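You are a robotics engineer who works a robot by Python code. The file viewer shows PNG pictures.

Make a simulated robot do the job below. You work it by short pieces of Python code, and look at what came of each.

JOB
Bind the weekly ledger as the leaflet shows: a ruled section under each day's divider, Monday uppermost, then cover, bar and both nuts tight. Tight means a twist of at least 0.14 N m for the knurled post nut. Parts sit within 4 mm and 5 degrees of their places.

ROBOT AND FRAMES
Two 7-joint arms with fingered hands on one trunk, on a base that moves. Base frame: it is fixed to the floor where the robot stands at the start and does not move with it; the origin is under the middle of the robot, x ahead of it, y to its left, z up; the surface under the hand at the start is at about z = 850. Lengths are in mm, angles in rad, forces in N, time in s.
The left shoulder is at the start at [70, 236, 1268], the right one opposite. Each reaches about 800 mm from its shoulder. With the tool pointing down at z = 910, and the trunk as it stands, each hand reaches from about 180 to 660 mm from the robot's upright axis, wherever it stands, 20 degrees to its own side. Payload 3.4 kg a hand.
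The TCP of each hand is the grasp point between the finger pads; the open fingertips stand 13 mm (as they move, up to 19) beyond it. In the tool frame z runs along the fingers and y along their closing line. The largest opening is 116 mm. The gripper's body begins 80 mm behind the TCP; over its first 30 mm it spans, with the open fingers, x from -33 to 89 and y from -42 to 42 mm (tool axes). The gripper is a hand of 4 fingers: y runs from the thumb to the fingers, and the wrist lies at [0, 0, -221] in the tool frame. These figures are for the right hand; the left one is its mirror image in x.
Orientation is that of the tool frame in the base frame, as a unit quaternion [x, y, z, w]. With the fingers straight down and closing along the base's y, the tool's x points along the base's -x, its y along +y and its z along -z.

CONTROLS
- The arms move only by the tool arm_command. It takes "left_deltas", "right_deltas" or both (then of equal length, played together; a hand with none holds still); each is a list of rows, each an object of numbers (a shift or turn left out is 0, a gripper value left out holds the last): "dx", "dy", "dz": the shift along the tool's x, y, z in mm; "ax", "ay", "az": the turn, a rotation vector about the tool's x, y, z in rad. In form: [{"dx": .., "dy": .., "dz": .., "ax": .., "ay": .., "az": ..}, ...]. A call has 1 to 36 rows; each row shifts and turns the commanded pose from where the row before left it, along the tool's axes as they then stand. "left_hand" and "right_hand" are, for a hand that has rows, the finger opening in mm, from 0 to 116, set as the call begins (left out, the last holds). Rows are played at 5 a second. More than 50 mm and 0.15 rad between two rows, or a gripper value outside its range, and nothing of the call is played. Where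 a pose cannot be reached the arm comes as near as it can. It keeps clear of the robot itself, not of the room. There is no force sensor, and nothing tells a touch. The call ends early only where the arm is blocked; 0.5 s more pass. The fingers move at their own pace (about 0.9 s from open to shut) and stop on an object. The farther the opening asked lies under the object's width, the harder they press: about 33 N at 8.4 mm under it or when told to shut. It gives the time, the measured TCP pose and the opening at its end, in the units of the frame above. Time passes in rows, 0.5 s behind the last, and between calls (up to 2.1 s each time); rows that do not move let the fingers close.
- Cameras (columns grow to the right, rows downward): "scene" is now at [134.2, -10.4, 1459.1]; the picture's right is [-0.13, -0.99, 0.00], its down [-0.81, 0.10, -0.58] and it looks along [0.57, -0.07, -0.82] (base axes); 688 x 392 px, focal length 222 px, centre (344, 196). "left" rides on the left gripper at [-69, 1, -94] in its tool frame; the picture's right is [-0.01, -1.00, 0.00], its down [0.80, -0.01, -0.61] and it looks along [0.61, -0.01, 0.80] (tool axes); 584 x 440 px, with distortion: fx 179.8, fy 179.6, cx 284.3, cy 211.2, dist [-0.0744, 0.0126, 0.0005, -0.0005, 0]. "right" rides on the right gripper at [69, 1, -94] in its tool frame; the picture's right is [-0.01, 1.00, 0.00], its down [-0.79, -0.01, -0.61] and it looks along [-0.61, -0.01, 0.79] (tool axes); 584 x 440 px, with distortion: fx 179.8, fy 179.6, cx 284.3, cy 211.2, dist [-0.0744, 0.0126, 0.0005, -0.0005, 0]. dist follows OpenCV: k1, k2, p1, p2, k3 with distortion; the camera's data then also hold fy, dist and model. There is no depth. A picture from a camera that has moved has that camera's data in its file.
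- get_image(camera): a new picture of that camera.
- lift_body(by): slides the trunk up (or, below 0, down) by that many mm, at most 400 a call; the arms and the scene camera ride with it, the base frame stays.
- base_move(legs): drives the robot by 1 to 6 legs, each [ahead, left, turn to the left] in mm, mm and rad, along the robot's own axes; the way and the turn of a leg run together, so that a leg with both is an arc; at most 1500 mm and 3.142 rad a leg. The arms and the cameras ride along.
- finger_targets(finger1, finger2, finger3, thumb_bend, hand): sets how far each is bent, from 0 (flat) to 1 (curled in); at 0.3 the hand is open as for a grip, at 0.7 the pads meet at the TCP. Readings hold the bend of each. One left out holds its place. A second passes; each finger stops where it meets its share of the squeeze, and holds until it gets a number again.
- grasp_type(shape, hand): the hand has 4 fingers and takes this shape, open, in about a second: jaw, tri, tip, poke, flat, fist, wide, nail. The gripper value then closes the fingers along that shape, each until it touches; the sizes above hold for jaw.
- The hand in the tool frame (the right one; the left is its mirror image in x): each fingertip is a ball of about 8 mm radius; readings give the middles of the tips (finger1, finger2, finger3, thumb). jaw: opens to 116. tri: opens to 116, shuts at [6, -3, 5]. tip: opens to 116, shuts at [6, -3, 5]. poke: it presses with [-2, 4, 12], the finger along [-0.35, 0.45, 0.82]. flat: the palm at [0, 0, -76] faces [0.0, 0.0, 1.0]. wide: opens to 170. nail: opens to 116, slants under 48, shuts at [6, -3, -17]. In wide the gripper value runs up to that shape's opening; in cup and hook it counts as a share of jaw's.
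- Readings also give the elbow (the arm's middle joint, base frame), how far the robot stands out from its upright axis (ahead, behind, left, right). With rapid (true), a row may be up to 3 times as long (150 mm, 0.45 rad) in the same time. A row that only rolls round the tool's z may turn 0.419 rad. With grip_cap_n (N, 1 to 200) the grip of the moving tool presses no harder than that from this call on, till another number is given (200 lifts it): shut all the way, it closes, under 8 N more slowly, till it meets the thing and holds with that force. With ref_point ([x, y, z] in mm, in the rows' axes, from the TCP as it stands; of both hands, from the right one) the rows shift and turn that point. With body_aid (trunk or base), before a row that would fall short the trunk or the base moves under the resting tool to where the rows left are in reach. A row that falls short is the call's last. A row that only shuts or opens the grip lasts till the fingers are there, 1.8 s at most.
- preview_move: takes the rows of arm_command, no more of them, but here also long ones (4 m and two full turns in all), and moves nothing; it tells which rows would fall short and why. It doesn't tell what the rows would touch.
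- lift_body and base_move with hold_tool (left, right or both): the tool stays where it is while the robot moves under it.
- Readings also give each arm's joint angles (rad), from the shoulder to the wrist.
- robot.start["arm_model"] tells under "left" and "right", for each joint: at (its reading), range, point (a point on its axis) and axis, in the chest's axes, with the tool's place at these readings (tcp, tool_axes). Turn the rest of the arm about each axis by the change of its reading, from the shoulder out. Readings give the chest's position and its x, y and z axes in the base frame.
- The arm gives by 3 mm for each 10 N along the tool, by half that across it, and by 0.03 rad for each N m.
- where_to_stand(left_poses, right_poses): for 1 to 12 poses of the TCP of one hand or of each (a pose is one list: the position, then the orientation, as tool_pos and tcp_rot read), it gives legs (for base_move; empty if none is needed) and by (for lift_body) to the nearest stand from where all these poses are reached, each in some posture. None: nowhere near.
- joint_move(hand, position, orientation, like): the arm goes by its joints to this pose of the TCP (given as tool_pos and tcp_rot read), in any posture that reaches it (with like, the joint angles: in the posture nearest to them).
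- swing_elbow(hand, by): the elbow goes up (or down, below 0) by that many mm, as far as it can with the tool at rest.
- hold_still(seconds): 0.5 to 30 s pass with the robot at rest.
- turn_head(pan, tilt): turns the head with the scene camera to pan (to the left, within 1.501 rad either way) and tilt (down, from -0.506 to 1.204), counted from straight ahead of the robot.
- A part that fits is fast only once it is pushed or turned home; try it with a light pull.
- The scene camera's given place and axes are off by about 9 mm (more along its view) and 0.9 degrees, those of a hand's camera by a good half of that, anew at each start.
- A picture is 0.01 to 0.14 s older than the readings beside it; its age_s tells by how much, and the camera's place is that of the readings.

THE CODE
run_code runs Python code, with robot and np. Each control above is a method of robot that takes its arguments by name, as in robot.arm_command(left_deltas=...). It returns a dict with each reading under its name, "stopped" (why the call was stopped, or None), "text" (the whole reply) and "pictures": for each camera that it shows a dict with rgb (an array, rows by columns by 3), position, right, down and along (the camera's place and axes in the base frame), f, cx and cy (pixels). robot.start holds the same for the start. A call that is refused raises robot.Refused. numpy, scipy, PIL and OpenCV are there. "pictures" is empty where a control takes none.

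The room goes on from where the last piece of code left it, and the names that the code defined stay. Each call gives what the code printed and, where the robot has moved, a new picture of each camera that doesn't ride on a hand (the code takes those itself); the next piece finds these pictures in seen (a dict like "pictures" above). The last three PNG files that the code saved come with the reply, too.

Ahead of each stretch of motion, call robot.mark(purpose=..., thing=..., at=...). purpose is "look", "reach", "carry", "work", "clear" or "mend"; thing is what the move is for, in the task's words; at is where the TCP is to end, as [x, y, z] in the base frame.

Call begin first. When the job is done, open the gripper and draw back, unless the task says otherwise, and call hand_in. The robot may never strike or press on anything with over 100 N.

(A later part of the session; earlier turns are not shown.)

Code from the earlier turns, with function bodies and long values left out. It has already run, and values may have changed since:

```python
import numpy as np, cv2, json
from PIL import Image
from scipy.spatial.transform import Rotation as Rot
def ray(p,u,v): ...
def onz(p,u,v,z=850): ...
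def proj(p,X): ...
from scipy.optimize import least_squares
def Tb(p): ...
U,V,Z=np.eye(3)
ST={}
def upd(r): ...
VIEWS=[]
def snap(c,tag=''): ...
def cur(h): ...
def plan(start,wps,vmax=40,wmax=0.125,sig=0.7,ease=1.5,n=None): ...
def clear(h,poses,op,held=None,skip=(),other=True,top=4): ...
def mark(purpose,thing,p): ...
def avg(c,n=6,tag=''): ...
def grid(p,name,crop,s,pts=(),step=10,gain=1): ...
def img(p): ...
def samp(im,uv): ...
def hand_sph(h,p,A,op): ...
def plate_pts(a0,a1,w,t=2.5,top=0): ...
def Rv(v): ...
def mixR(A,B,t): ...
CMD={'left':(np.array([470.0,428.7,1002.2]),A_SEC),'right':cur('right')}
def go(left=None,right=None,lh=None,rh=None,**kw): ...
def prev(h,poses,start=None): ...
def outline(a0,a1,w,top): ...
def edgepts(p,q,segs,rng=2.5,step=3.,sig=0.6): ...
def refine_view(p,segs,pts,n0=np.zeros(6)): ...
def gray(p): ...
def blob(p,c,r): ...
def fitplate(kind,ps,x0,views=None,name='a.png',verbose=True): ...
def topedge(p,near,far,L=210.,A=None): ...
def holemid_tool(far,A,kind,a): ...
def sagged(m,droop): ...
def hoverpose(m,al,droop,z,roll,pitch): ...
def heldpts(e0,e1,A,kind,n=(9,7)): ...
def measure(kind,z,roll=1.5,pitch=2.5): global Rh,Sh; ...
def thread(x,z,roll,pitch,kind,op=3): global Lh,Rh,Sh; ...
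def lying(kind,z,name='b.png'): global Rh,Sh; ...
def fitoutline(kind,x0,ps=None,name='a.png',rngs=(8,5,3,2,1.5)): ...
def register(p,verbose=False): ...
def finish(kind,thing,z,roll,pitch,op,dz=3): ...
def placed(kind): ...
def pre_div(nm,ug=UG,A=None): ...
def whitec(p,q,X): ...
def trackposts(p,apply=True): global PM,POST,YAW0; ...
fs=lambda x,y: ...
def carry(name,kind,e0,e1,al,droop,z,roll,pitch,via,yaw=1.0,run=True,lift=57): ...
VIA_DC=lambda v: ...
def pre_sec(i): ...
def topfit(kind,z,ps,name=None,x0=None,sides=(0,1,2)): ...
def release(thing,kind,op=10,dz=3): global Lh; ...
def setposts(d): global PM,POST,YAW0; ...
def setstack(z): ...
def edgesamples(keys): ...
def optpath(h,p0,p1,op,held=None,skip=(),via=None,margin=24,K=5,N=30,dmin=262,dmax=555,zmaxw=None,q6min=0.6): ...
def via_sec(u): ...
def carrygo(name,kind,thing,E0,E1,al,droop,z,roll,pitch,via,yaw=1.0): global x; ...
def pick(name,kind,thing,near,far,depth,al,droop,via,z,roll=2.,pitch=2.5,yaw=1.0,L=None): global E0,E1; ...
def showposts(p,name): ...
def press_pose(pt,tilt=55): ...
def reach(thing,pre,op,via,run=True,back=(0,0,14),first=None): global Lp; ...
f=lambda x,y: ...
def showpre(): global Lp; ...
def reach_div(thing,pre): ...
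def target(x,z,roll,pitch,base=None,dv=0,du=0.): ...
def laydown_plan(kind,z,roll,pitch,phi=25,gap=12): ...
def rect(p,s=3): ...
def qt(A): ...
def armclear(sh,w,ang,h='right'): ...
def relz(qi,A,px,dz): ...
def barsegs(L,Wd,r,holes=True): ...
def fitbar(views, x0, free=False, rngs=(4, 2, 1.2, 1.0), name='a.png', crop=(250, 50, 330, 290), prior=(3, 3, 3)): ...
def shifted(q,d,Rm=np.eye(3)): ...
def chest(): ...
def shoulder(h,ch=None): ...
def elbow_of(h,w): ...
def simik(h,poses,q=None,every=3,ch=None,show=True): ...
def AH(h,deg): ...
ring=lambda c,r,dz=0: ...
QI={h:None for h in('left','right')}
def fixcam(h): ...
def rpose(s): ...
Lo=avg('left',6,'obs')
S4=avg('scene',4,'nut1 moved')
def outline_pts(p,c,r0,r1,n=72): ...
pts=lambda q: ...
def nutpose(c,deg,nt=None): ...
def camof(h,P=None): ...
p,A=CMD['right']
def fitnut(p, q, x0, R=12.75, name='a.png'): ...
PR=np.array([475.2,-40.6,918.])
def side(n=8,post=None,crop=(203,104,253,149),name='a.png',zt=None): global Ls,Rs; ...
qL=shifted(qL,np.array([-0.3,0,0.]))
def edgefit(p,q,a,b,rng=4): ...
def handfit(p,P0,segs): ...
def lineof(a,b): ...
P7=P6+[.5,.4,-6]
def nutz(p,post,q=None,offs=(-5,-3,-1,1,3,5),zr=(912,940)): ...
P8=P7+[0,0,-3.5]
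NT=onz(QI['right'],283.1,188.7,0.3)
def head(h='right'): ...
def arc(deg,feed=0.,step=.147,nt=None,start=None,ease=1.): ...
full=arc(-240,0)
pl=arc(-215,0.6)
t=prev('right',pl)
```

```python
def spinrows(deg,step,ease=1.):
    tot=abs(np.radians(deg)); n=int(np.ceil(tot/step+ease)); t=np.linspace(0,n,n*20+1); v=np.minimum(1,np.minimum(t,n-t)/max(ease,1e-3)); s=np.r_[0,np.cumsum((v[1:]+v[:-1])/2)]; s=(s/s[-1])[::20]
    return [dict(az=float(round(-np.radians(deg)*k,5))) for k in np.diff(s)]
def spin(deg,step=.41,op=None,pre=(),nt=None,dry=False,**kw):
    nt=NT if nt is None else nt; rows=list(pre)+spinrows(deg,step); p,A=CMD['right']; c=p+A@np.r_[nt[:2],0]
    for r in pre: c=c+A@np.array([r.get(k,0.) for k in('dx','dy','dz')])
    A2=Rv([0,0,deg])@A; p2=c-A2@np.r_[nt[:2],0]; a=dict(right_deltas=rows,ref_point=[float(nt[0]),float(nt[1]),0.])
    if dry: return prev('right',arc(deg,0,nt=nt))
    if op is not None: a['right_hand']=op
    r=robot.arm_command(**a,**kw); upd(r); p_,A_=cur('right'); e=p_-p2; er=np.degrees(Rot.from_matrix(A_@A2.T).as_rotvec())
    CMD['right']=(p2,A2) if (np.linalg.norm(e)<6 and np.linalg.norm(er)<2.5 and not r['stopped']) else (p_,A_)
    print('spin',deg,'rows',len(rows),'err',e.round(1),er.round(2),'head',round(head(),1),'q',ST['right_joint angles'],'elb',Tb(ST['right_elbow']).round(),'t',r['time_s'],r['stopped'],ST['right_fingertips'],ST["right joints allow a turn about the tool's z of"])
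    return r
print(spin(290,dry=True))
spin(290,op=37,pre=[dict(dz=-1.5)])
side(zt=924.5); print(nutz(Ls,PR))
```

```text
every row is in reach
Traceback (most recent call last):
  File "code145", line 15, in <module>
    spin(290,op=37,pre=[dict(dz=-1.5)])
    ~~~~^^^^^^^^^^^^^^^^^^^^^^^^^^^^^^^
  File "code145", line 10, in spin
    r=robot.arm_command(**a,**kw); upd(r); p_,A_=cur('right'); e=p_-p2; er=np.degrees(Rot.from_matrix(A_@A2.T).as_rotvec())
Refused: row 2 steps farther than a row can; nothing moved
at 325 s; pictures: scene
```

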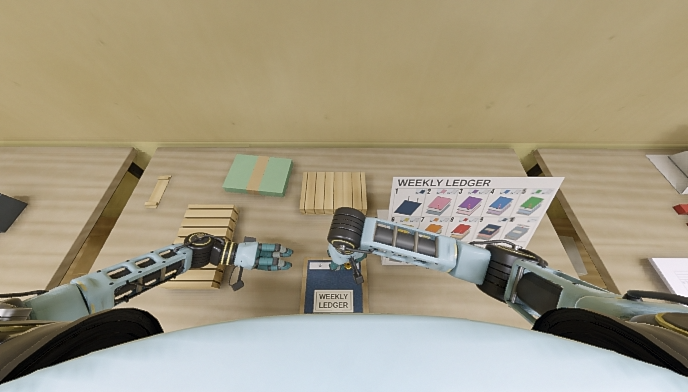

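```python
spin(290,step=.3,op=38,pre=[dict(dz=-1.5),dict(dz=0.)],rapid=True)
side(zt=924.5); print(nutz(Ls,PR))
```

```text
spin 290 rows 20 err [-0.4  2.1 -0. ] [ 0.    0.   -0.02] head 130.0 q [1.436, 0.194, -2.244, 1.934, -2.005, 0.988, -1.92] elb [ 545. -296. 1329.] t 329.1 None [[18.3, 27.4, 4.1], [-19.1, 27.2, 4.5], [-19.7, -27.0, 5.2], [18.2, -27.3, 5.3]] [5.76, -1.222]
nut top by readings [477.7 -40.8 925. ]
(924.8, 0.14)
at 329 s; pictures: scene, a.png
```

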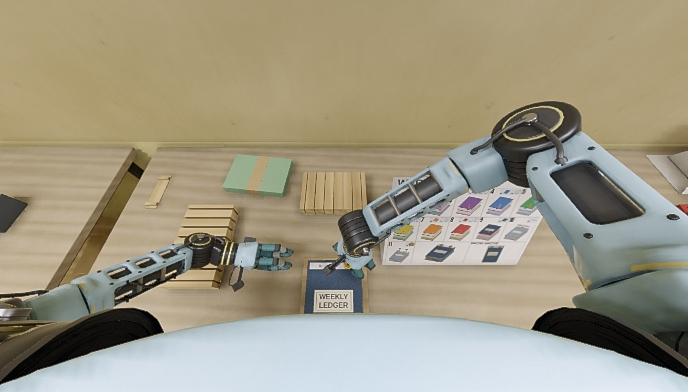

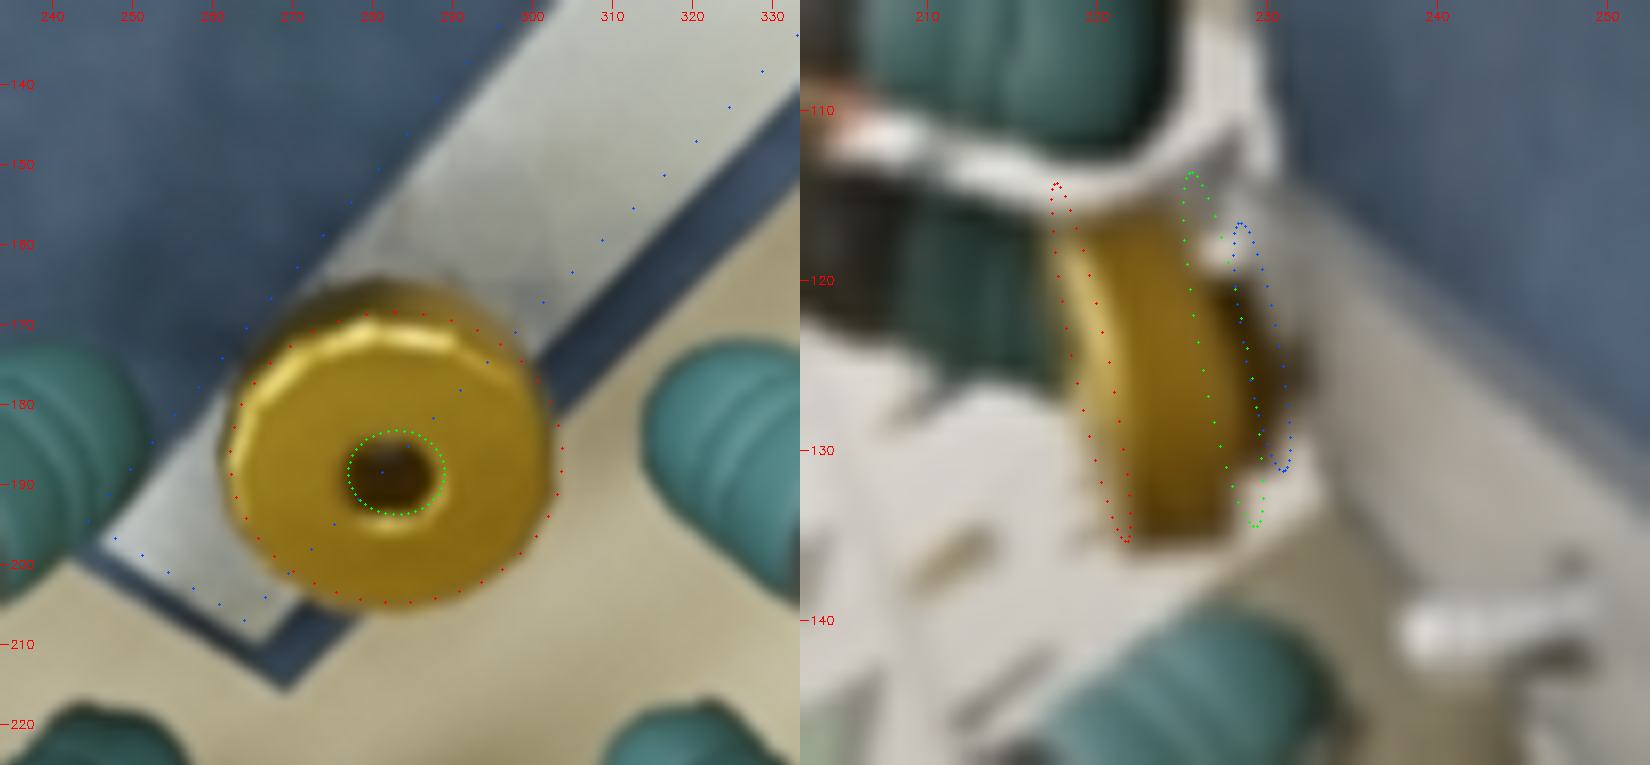

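```python
hit=lambda px,v:(lambda o,d:(o+d*(v-o[1])/d[1]).round(1))(*ray(qL,*px))
print('bar end',hit((258.4,148),68.7),hit((261.7,148),68.7))
def stroke(deg,feed,step=.24,cap=None,pre=None):
    rows=spinrows(-deg,step,1.5); tot=sum(r['az'] for r in rows)
    for r in rows: r['dz']=float(round(feed*r['az']/tot,4))
    p,A=CMD['right']; c=p+A@np.r_[NT[:2],0]-[0,0,feed]; A2=Rv([0,0,-deg])@A; p2=c-A2@np.r_[NT[:2],0]
    r=robot.arm_command(right_deltas=rows,ref_point=[float(NT[0]),float(NT[1]),0.],**({'rapid':True} if step>.149 else {})); upd(r); p_,A_=cur('right'); e=p_-p2; er=np.degrees(Rot.from_matrix(A_@A2.T).as_rotvec())
    CMD['right']=(p2,A2) if (np.linalg.norm(e)<6 and np.linalg.norm(er)<2.5 and not r['stopped']) else (p_,A_)
    print('stroke',deg,'rows',len(rows),'err',e.round(1),er.round(2),'head',round(head(),1),'q7',ST['right_joint angles'][6],'t',r['time_s'],r['stopped'],ST['right_fingertips'])
def pinch(cap=None):
    go(right=[CMD['right']]*2,rh=0,**({} if cap is None else {'grip_cap_n':cap})); print(ST['right_fingertips'])
NT=np.array([18.3,-0.9,0.3])
pinch(); Ra=snap('right','a'); print(prev('right',arc(-305,0,step=.3)))
stroke(305,1.2); Rb_=snap('right','b'); Lb_=avg('left',3,'b')
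Image.fromarray(np.hstack([grid(Ra,None,(244,150,324,230),7,step=10),grid(Rb_,None,(244,150,324,230),7,step=10),grid(Lb_,None,(200,100,270,170),8,step=10)])).save('a.png')
```

```text
bar end [475.6  68.7 907. ] [476.   68.7 904. ]
right err [-1.4  1.6  0.7] [ 0.    0.   -0.27] open 17.6 q [1.436, 0.194, -2.243, 1.936, -2.004, 0.988, -1.918] elb [ 546. -299. 1326.]
rows 2 t 330.8 stopped None chest z 1378.1
[[19.0, 21.5, 3.6], [-18.5, 10.2, 4.0], [-19.8, -7.0, 4.8], [18.2, -20.8, 4.9]]
every row is in reach
stroke 305 rows 24 err [-0.3  0.4  0.7] [-0.05  0.22 -0.3 ] head -175.0 q7 2.766 t 336.3 None [[18.3, 16.8, 4.5], [-19.3, 6.8, 3.2], [-19.0, -3.0, 2.8], [17.1, -17.8, 3.2]]
at 336 s; pictures: scene, a.png
```

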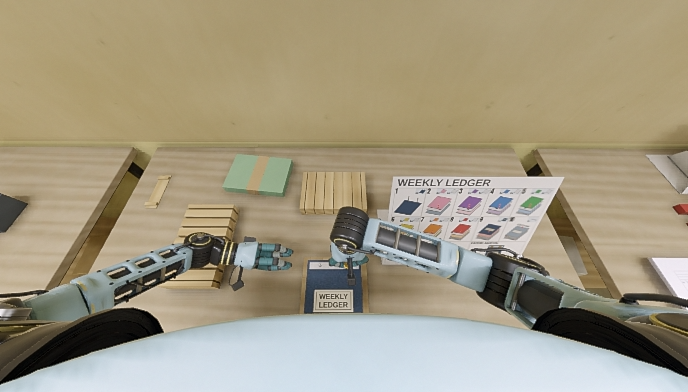

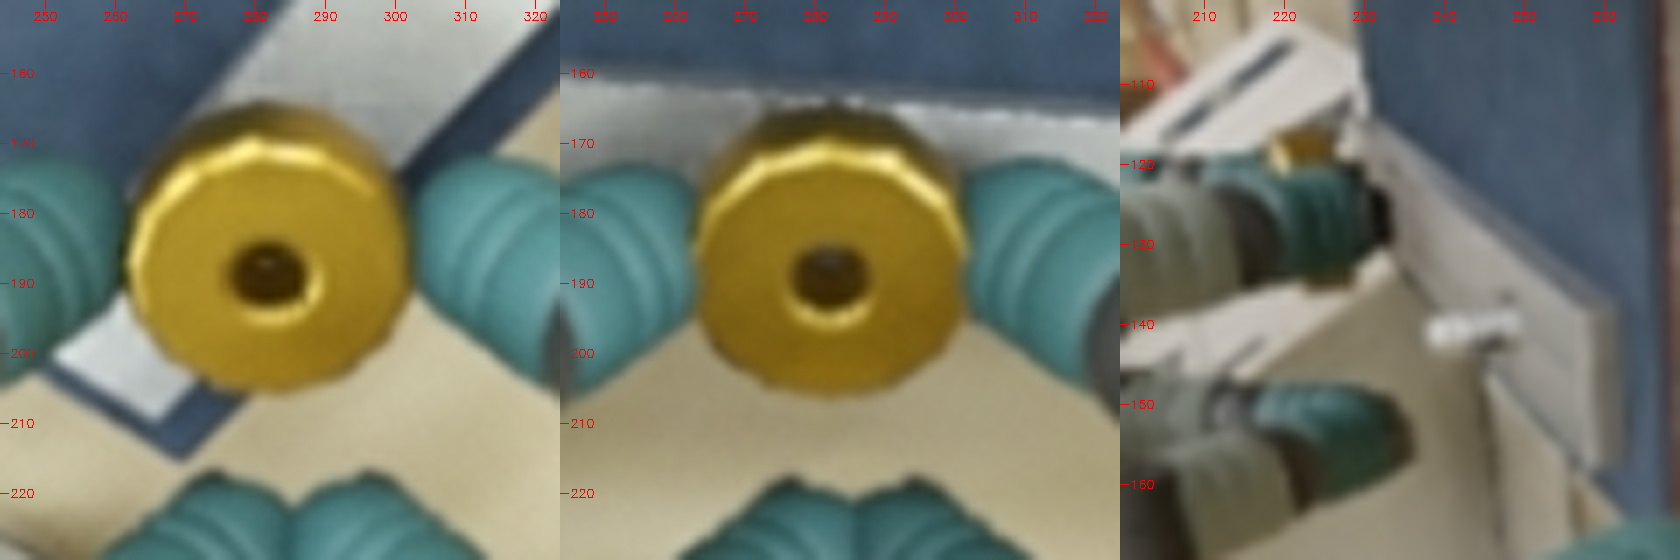

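```python
print(spin(325,dry=True))
spin(325,step=.33,op=38,pre=[dict(dz=-1.5),dict(dz=0.)],rapid=True)
side(zt=924); print(nutz(Ls,PR),nutz(Ls,PR,offs=(-9,-8,-7,-6)),nutz(Ls,PR,offs=(6,7,8,9)))
```

```text
Traceback (most recent call last):
  File "code148", line 1, in <module>
    print(spin(325,dry=True))
          ~~~~^^^^^^^^^^^^^^
  File "code145", line 8, in spin
    if dry: return prev('right',arc(deg,0,nt=nt))
                   ~~~~^^^^^^^^^^^^^^^^^^^^^^^^^^
  File "code21", line 21, in prev
    r=robot.preview_move(**{h+'_deltas':rows_of(start or CMD[h],poses)}); return r['text'].split('\n'+h+' fingertips')[0]
Refused: the rows must be a list of 1 to 36 entries
at 336 s; pictures: none, as the robot has not moved
```

```python
print(prev('right',arc(325,0,step=.3)))
spin(325,step=.33,op=38,pre=[dict(dz=-1.5),dict(dz=0.)],rapid=True)
side(zt=924); print(nutz(Ls,PR),nutz(Ls,PR,offs=(-9,-8,-7,-6)),nutz(Ls,PR,offs=(6,7,8,9)))
```

```text
every row is in reach
spin 325 rows 21 err [-0.3  2.5 -0.2] [ 0.01  0.11 -0.2 ] head 150.0 q [1.477, 0.148, -2.271, 1.913, -1.958, 0.948, -2.262] elb [ 550. -288. 1333.] t 341.1 None [[18.1, 27.4, 5.1], [-18.9, 26.8, 3.6], [-19.0, -26.7, 4.8], [17.0, -26.8, 4.2]] [6.109, -0.873]
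nut top by readings [477.7 -40.7 925.1]
(923.95, 0.27) (923.9, 0.07) (924.3, 0.19)
at 341 s; pictures: scene, a.png
```

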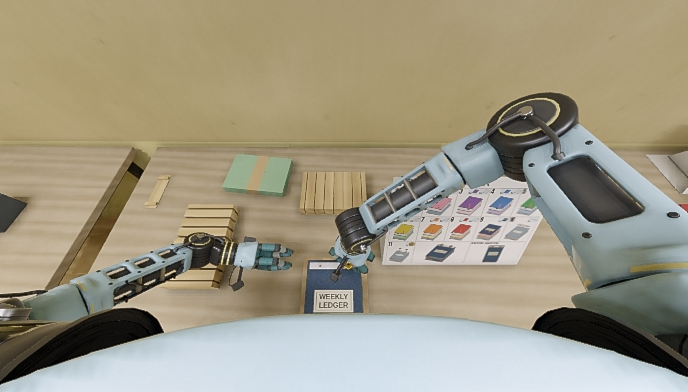

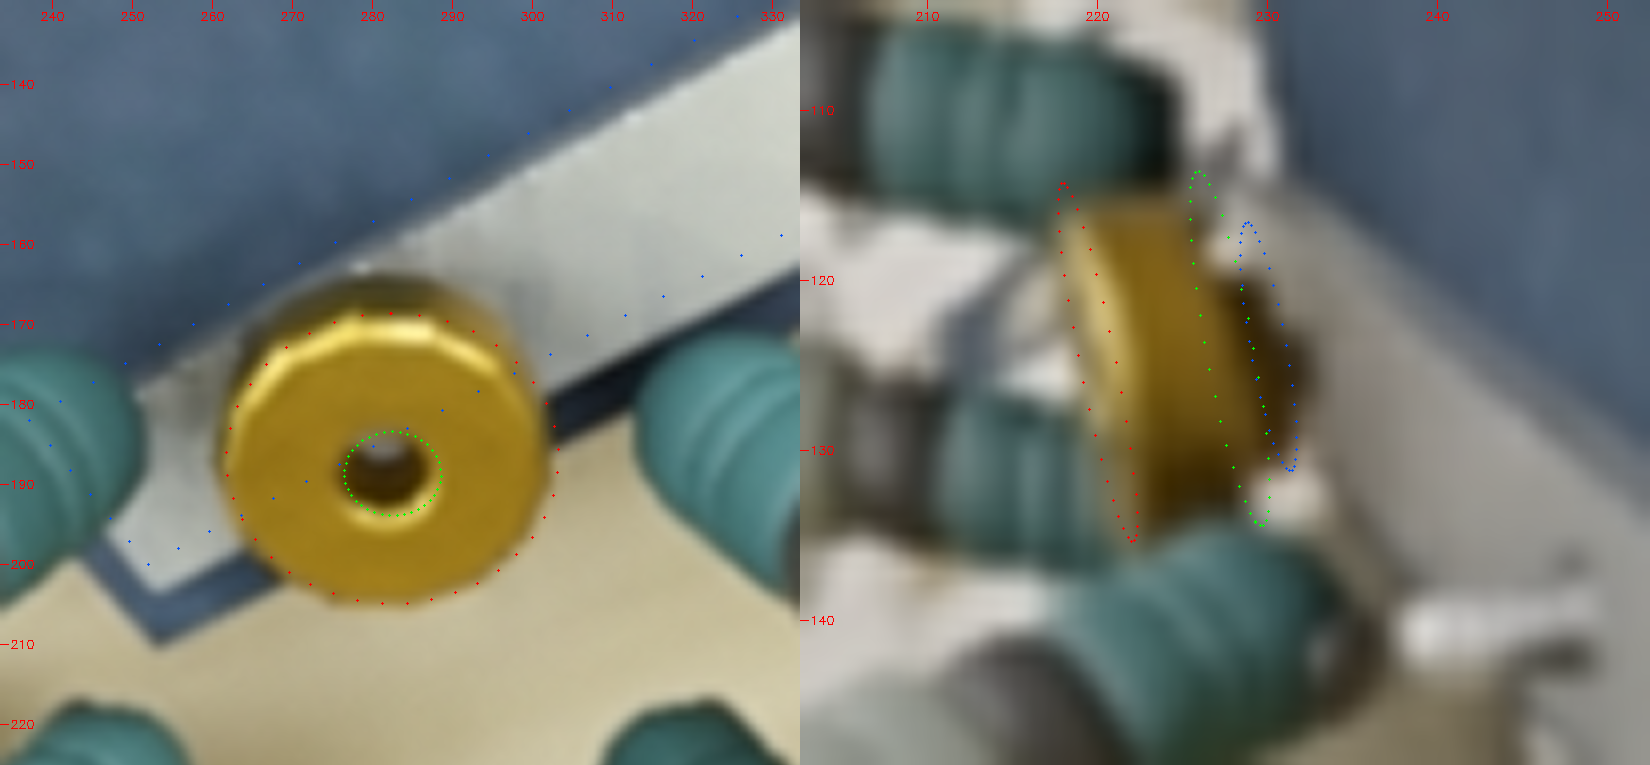

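```python
def barshift(p,ref):
    g0,g1=gray(ref),gray(p); out=[]
    for u,v,r in((256,140,9),(246,62,10)):
        T=np.ascontiguousarray(g0[v-r:v+r+1,u-r:u+r+1]); M=np.array([[1,0,u-r],[0,1,v-r]],np.float32)
        try: cc,M=cv2.findTransformECC(T,g1,M,cv2.MOTION_TRANSLATION,(3,40,1e-4),None,3); out.append((M[:,2]-[u-r,v-r]).round(2).tolist())
        except cv2.error: out.append(None)
    return out
zN=923.95; Lref=Ls; print(barshift(Ls,Lo))
for k in range(3):
    pinch(); stroke(330,1.1)
    spin(330,step=.33,op=38,pre=[dict(dz=-0.55),dict(dz=0.)],rapid=True)
    side(zt=zN-.92); z=nutz(Ls,PR,offs=(-7,-5,-3,-1,1,3)); sh=barshift(Ls,Lref); print('nut top',z,'shift',sh)
    dz=zN-z[0]; zN=z[0]
    if dz<0.55 or None in sh or np.abs(sh).max()>1.5: break
```

```text
[[0.56, -0.15], [-0.33, -0.15]]
right err [-0.3  2.6 -0.6] [ 0.02  0.23 -0.3 ] open 18.4 q [1.475, 0.148, -2.271, 1.913, -1.96, 0.948, -2.26] elb [ 550. -288. 1333.]
rows 2 t 342.8 stopped None chest z 1377.4
[[18.8, 19.3, 4.8], [-18.9, 9.6, 3.8], [-19.2, -6.5, 5.4], [17.6, -21.3, 3.7]]
stroke 330 rows 26 err [-0.7  2.6  0.5] [ 0.09  0.13 -0.29] head -180.0 q7 2.848 t 349.8 None [[18.4, 17.0, 3.9], [-19.4, 6.0, 3.6], [-18.8, -5.2, 3.9], [19.3, -19.6, 4.2]]
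spin 330 rows 21 err [-0.3  1.8  0.8] [ 0.13  0.22 -0.09] head 150.0 q [1.484, 0.145, -2.274, 1.915, -1.953, 0.942, -2.262] elb [ 553. -283. 1334.] t 355.6 None [[19.2, 28.1, 5.2], [-19.4, 27.0, 5.4], [-19.3, -26.4, 4.7], [19.5, -26.7, 5.0]] [6.109, -0.873]
nut top by readings [477.7 -41.3 925.5]
nut top (922.8, 0.3) shift [[0.04, 0.05], [-0.0, -0.01]]
right err [-0.3  1.9  0.8] [-0.11  0.12 -0.2 ] open 13.7 q [1.484, 0.147, -2.274, 1.916, -1.953, 0.944, -2.26] elb [ 551. -280. 1336.]
rows 2 t 357.4 stopped None chest z 1377.1
[[18.8, 17.7, 4.4], [-18.8, 8.3, 5.2], [-18.9, -5.3, 5.1], [19.0, -18.8, 3.6]]
stroke 330 rows 26 err [-0.7  1.2  1.5] [ 0.09  0.13 -0.4 ] head -180.0 q7 2.85 t 363.1 None [[19.1, 17.2, 4.8], [-19.2, 6.9, 3.7], [-18.5, -3.4, 4.6], [19.1, -17.5, 4.2]]
spin 330 rows 21 err [-1.3  1.8  3.1] [ 0.   0.  -0.2] head 150.0 q [1.491, 0.141, -2.283, 1.918, -1.953, 0.935, -2.253] elb [ 550. -282. 1338.] t 368.7 None [[19.6, 27.6, 5.1], [-19.0, 26.2, 4.6], [-19.6, -27.0, 4.9], [19.0, -27.1, 4.8]] [6.109, -0.873]
nut top by readings [476.7 -41.4 927.3]
nut top (921.65, 0.43) shift [[-0.08, 0.1], [0.02, 0.04]]
right err [-1.4  1.7  2.8] [ 0.   0.  -0.2] open 15.5 q [1.487, 0.14, -2.283, 1.913, -1.953, 0.935, -2.255] elb [ 550. -282. 1338.]
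rows 2 t 371.0 stopped None chest z 1378.3
[[19.0, 18.9, 3.7], [-18.9, 5.0, 3.2], [-18.7, -4.6, 3.7], [18.9, -17.0, 4.1]]
stroke 330 rows 26 err [-12.9   1.7   4.3] [-0.13  0.68 -0.4 ] head 179.6 q7 2.866 t 376.8 None [[18.9, 3.3, 0.9], [-18.6, 4.4, 3.6], [-18.8, -5.6, 3.7], [19.2, -4.2, -0.7]]
spin 330 rows 21 err [12.1  0.4 -1. ] [-0.33 -0.53  0.1 ] head 149.7 q [1.492, 0.134, -2.285, 1.913, -1.946, 0.932, -2.253] elb [ 549. -280. 1340.] t 382.2 None [[18.6, 26.9, 5.1], [-18.3, 26.9, 3.6], [-19.2, -27.6, 4.0], [18.2, -26.8, 4.3]] [6.109, -0.873]
nut top by readings [477.2 -40.9 926.9]
nut top (921.05, 0.39) shift [[-0.05, 2.49], [0.0, 2.79]]
at 382 s; pictures: scene, a.png
```

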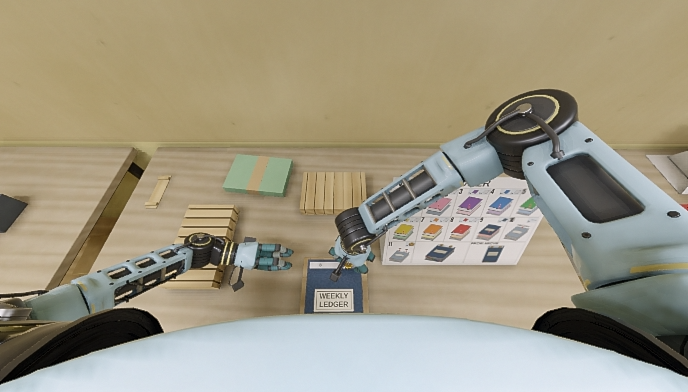

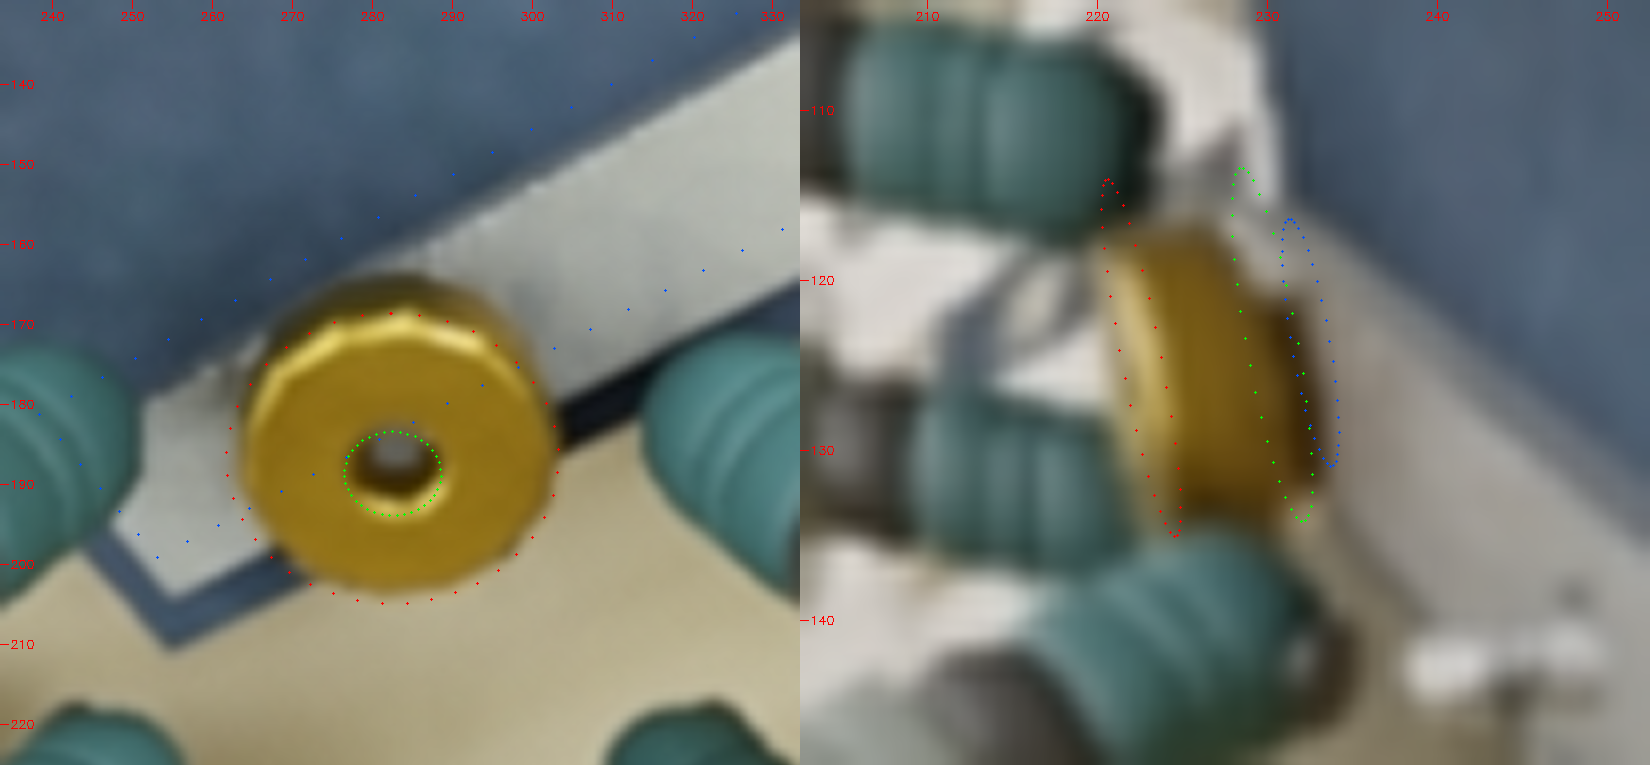

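```python
PR=np.array([477.1,-40.6,918.]); print(nutz(Ls,PR,offs=(-7,-5,-3,-1,1,3)))
def balls(post,ztop,off,deg,y=27.2,nt=None):
    # ball centres when the nut's top lies at tool z=off
    A=AH('right',deg); nt=NT if nt is None else nt; p=np.r_[post[:2],ztop]-A@np.r_[nt[:2],off]
    return np.array([[19,y,4.6],[19,-y,4.6],[-19,y,4.6],[-19,-y,4.6]])@A.T+p
def sil(q,c,r=8):
    n=c-q['position']; n/=np.linalg.norm(n); a=np.cross(n,Z); a/=np.linalg.norm(a); b=np.cross(n,a); t=np.linspace(0,6.28,36)
    return proj(q,c+r*(np.cos(t)[:,None]*a+np.sin(t)[:,None]*b))
ims=[]
for L_,post,zt,offs in((Lref,np.array([475.2,-40.6]),923.95,(0.85,)),(Ls,PR,921.05,(5.3,))):
    ims.append(grid(L_,None,(205,100,245,155),16,[np.vstack([sil(qL,c) for c in balls(post,zt,o,150)[:2]]) for o in offs],step=5))
Image.fromarray(np.hstack(ims)).save('a.png')
for z in(3,4,5,6): print(z,onz(QI['right'],283.1,187.4,z).round(2))
E=outline_pts(Rs,(283.2,186),14,26,n=48)
for z in(1,3,5,7):
    X=np.array([onz(QI['right'],*e,z+1) for e in E if e[1]>184]); s=least_squares(lambda x:np.linalg.norm(X[:,:2]-x[:2],axis=1)-x[2],[18,0,12],loss='soft_l1',f_scale=.3); print(z,s.x.round(2))
print([(p['id'],p['cam'],p['tag']) for p in VIEWS[-16:]])
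```

```text
(921.25, 0.48)
3 [17.78 -0.6   3.  ]
4 [17.21 -0.6   4.  ]
5 [16.64 -0.6   5.  ]
6 [16.07 -0.6   6.  ]
1 [18.36 -0.69 12.08]
3 [17.22 -0.69 12.33]
5 [16.09 -0.7  12.57]
7 [14.96 -0.71 12.82]
[(217, 'right', 'side'), (218, 'left', 'side'), (219, 'right', 'side'), (220, 'left', 'side'), (221, 'right', 'side'), (222, 'right', 'a'), (223, 'right', 'b'), (224, 'left', 'b'), (225, 'left', 'side'), (226, 'right', 'side'), (227, 'left', 'side'), (228, 'right', 'side'), (229, 'left', 'side'), (230, 'right', 'side'), (231, 'left', 'side'), (232, 'right', 'side')]
at 382 s; pictures: a.png
```

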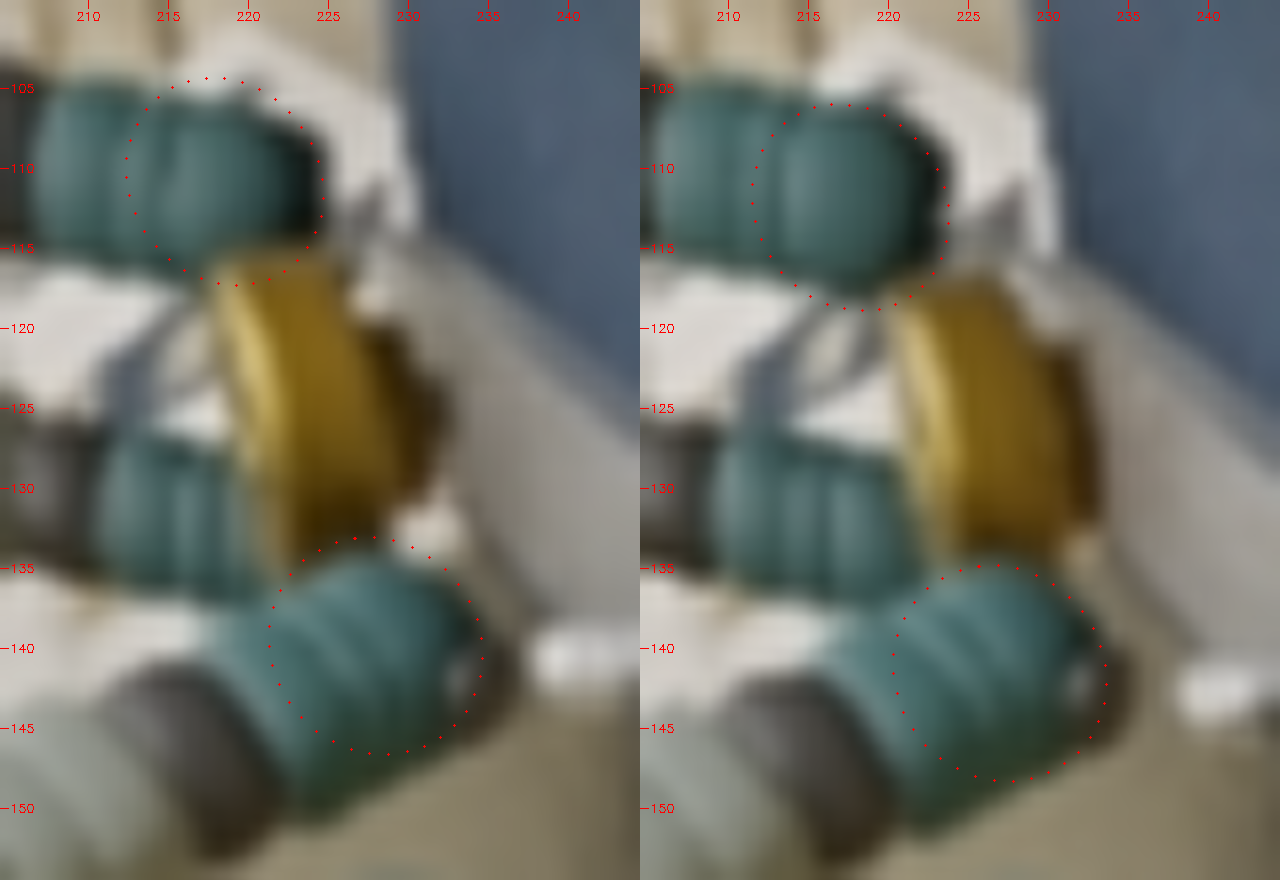

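```python
p,A=CMD['right']; A=AH('right',150); NT=np.array([18.6,-0.8,1.7])
mark('mend','first nut',p+[0,0,-3.6]); go(right=[(p+A@[16.4-18.6,0.2,3.6],A)])
Ls=avg('left',4,'side'); Rs=avg('right',2,'side'); Lref=Ls
ims=[grid(Ls,None,(205,100,245,155),10,[np.vstack([sil(qL,c) for c in balls(PR,921.1,1.7,150)[:2]])],step=5),grid(Rs,None,(247,150,317,219),8,[proj(QI['right'],ring(NT,12.7,1)),proj(QI['right'],ring(NT,3.7))],step=10)]
Image.fromarray(np.hstack([a[:550] for a in ims])).save('a.png')
```

```text
right err [-1.   0.   0.6] [-0.11  0.12 -0.3 ] open 39.1 q [1.487, 0.134, -2.29, 1.902, -1.95, 0.927, -2.257] elb [ 551. -283. 1334.]
rows 1 t 382.7 stopped None chest z 1379.3
at 383 s; pictures: scene, a.png
```

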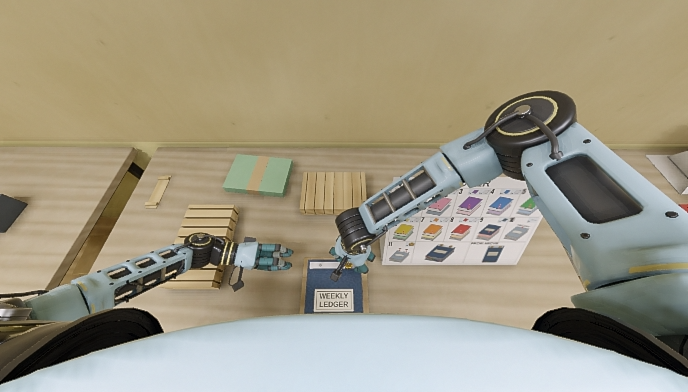

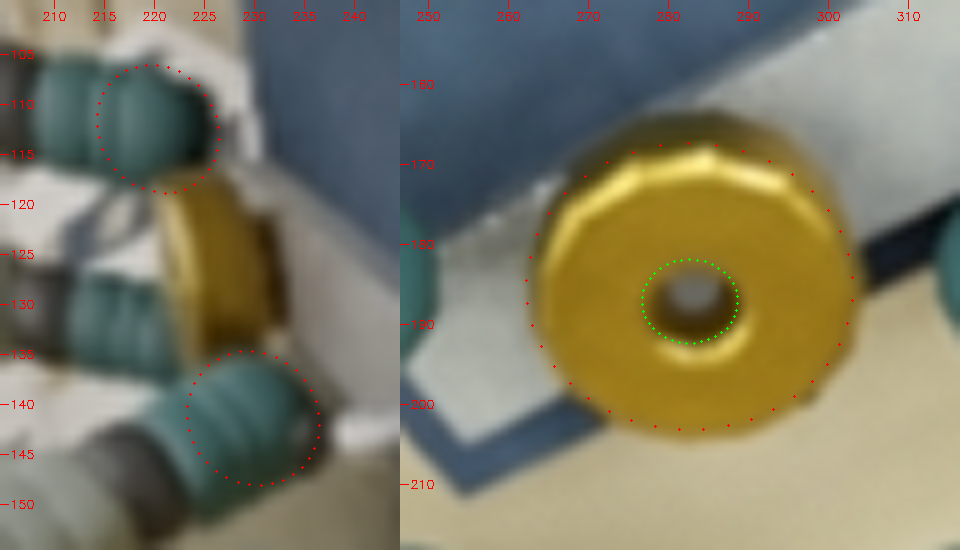

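```python
p,A=CMD['right']; mark('work','first nut',p); T=(p+A@[-.3,.3,.7],A); go(right=[T,T,T],rh=0); robot.hold_still(seconds=0.5)
def look(tag):
    R_=avg('right',2,tag); L_=avg('left',3,tag); print('  shift',barshift(L_,Lref)); return grid(R_,None,(252,156,314,212),8,step=10)
ims=[look('s0')]
for k in range(2):
    stroke(64,.2,step=.147); ims.append(look('s'))
Image.fromarray(np.hstack(ims)).save('a.png')
```

```text
right err [ 0.7 -0.5 -0.3] [ 0.01  0.11 -0.2 ] open 20.3 q [1.485, 0.138, -2.292, 1.901, -1.953, 0.922, -2.262] elb [ 549. -280. 1338.]
rows 3 t 384.7 stopped None chest z 1379.2
  shift [[-0.01, -0.3], [-0.01, -0.16]]
stroke 64 rows 10 err [ 0.8 -9.2 -0.7] [-0.25  0.04 -0.08] head 85.9 q7 -1.178 t 387.7 None [[18.9, 12.5, 3.1], [-19.4, 5.5, 0.8], [-18.7, -5.0, 0.7], [16.3, -14.2, 1.7]]
  shift [[1.54, 1.42], [1.65, -0.11]]
stroke 64 rows 10 err [-11.6   2.2   0.2] [ 0.16  0.16 -0.2 ] head 21.7 q7 -0.115 t 390.3 None [[18.6, 3.7, 0.6], [-19.5, 5.2, 3.2], [-18.8, -5.4, 1.9], [16.6, -3.6, -0.3]]
  shift [[2.12, 6.55], [-0.12, 7.05]]
at 390 s; pictures: scene, a.png
```

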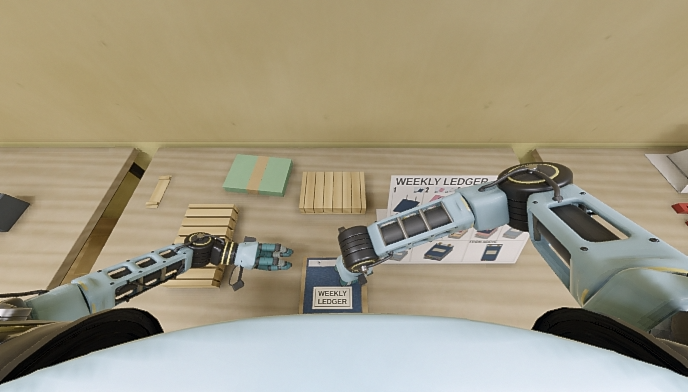

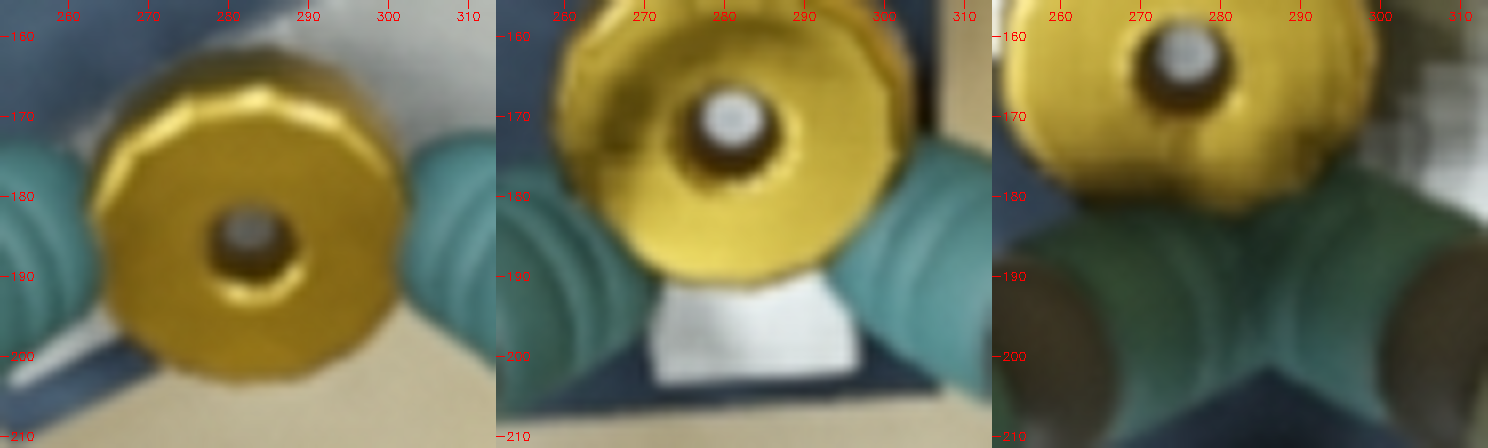

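```python
L_=avg('left',3,'slip'); R_=avg('right',3,'slip'); S_=avg('scene',4,'slip')
Image.fromarray(np.hstack([grid(Lo,None,(190,0,400,210),4,step=20),grid(L_,None,(190,0,400,210),4,step=20)])).save('a.png')
grid(R_,'b.png',(0,0,584,330),2,step=40)
Image.fromarray(np.hstack([grid(S4,None,(285,235,385,320),8,step=10),grid(S_,None,(285,235,385,320),8,step=10)])).save('c.png')
print(cur('right')[0],CMD['right'][0],ST['right_joint angles'])
```

```text
[451.56 -56.32 922.  ] [451.56 -56.32 922.  ] [1.096, 0.353, -1.988, 1.991, -2.234, 1.279, -0.115]
at 390 s; pictures: a.png, b.png, c.png
```

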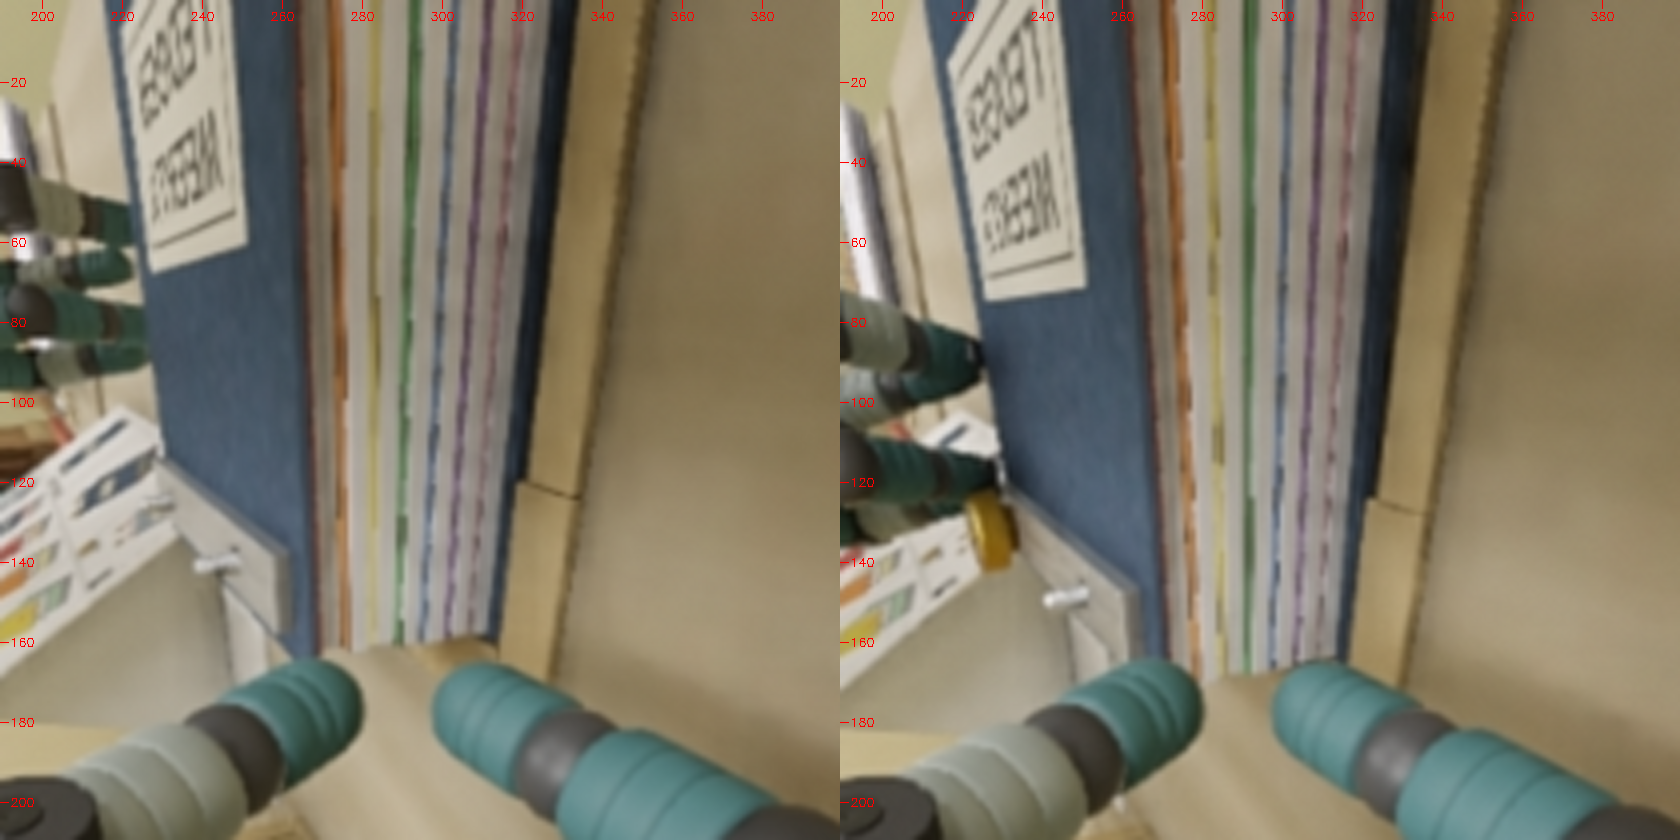

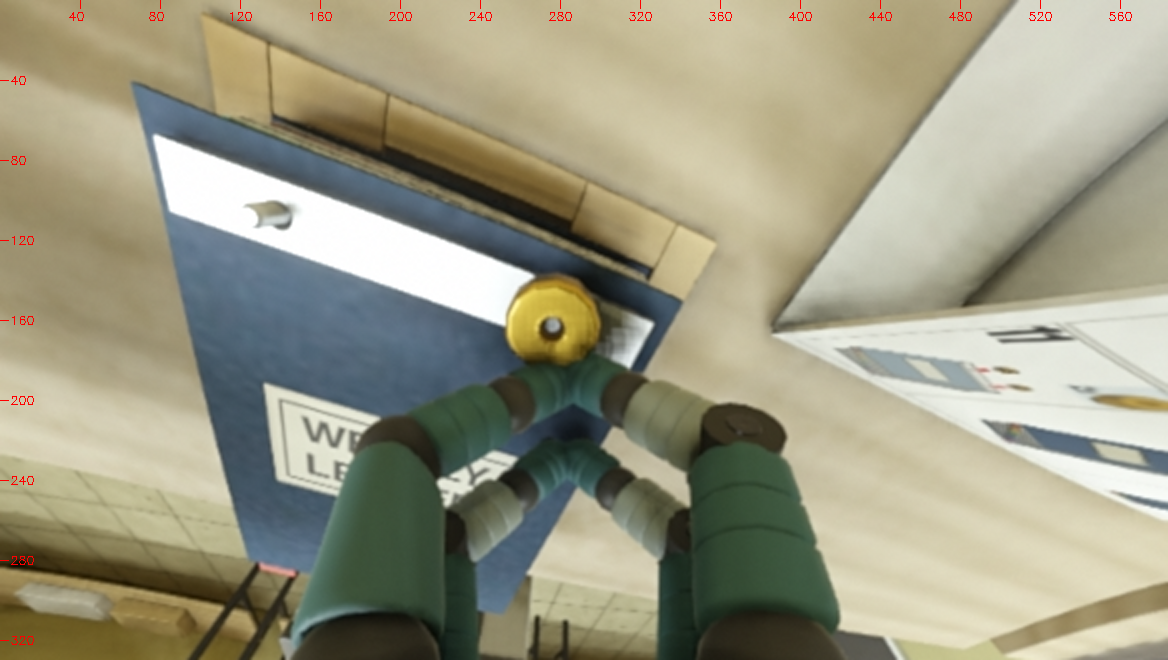

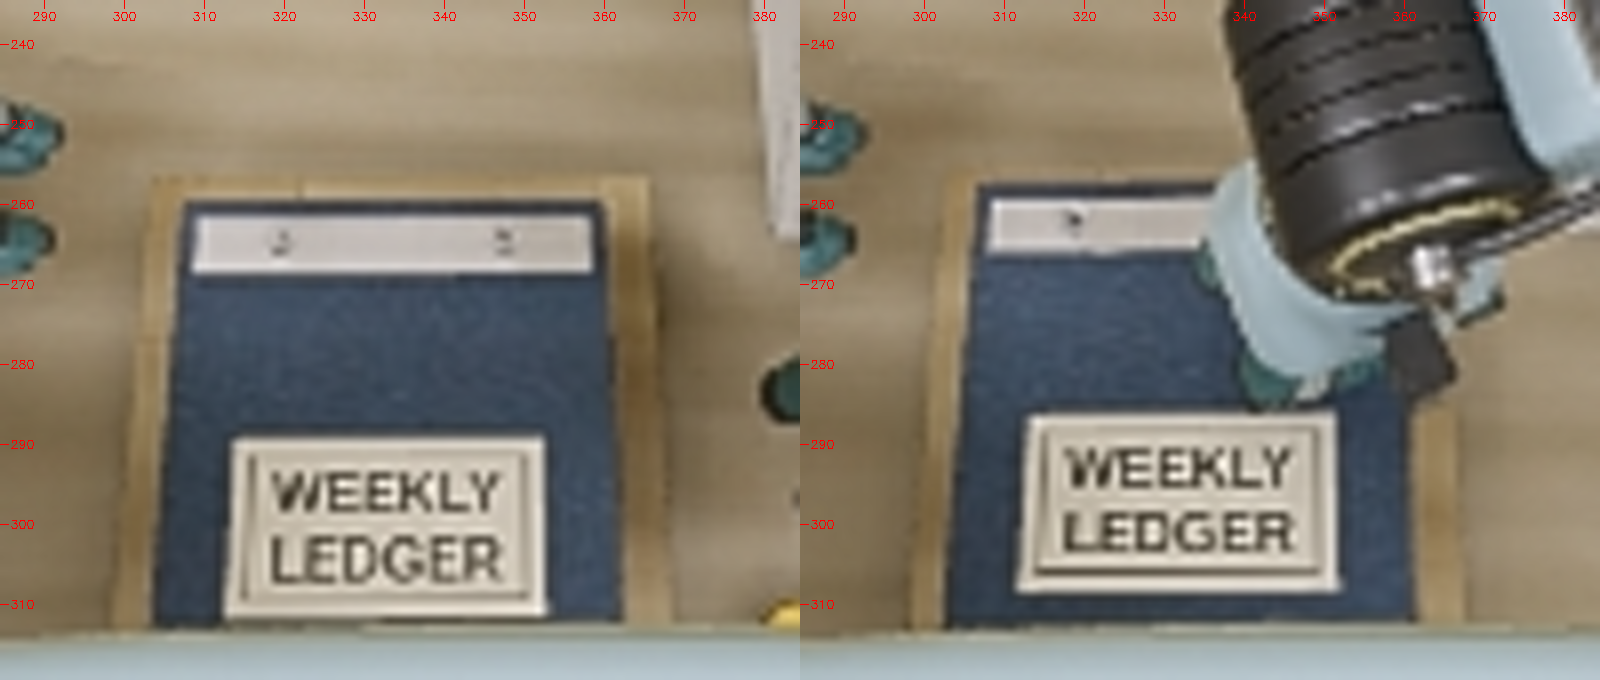

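```python
mark('mend','first nut',cur('right')[0]+[0,0,25])
r=robot.arm_command(right_deltas=[dict(dx=-4.,dy=2.),dict(dx=-5.,dy=2.),dict(dx=-4.,dy=1.5,dz=-.5),dict(dx=-3.,dy=.5,dz=-3.),dict(dz=-9.),dict(dz=-10.)]); upd(r)
print(r['stopped'],cur('right')[0].round(1),np.degrees(np.arctan2(cur('right')[1][1,0],cur('right')[1][0,0])),ST['right_fingertips'],chest()[0].round(1),ST['robot x, y, heading'],cur('left')[0].round(1))
L_=avg('left',6,'relieved'); R_=avg('right',3,'relieved'); print(barshift(L_,Lo))
Image.fromarray(np.hstack([grid(Lo,None,(190,0,400,210),4,step=20),grid(L_,None,(190,0,400,210),4,step=20)])).save('a.png')
grid(R_,'b.png',(0,0,584,330),2,step=40);
```

```text
None [449.8 -59.3 945.1] 21.958016369281893 [[20.2, 4.0, 3.4], [-18.6, 5.4, 5.0], [-18.3, -4.5, 5.1], [17.9, -3.3, 2.7]] [ 210.7  -27.9 1378. ] [184.0, -103.6, -0.38] [495.  136.3 910.4]
[[0.48, 2.21], [-0.22, 2.48]]
at 392 s; pictures: scene, a.png, b.png
```

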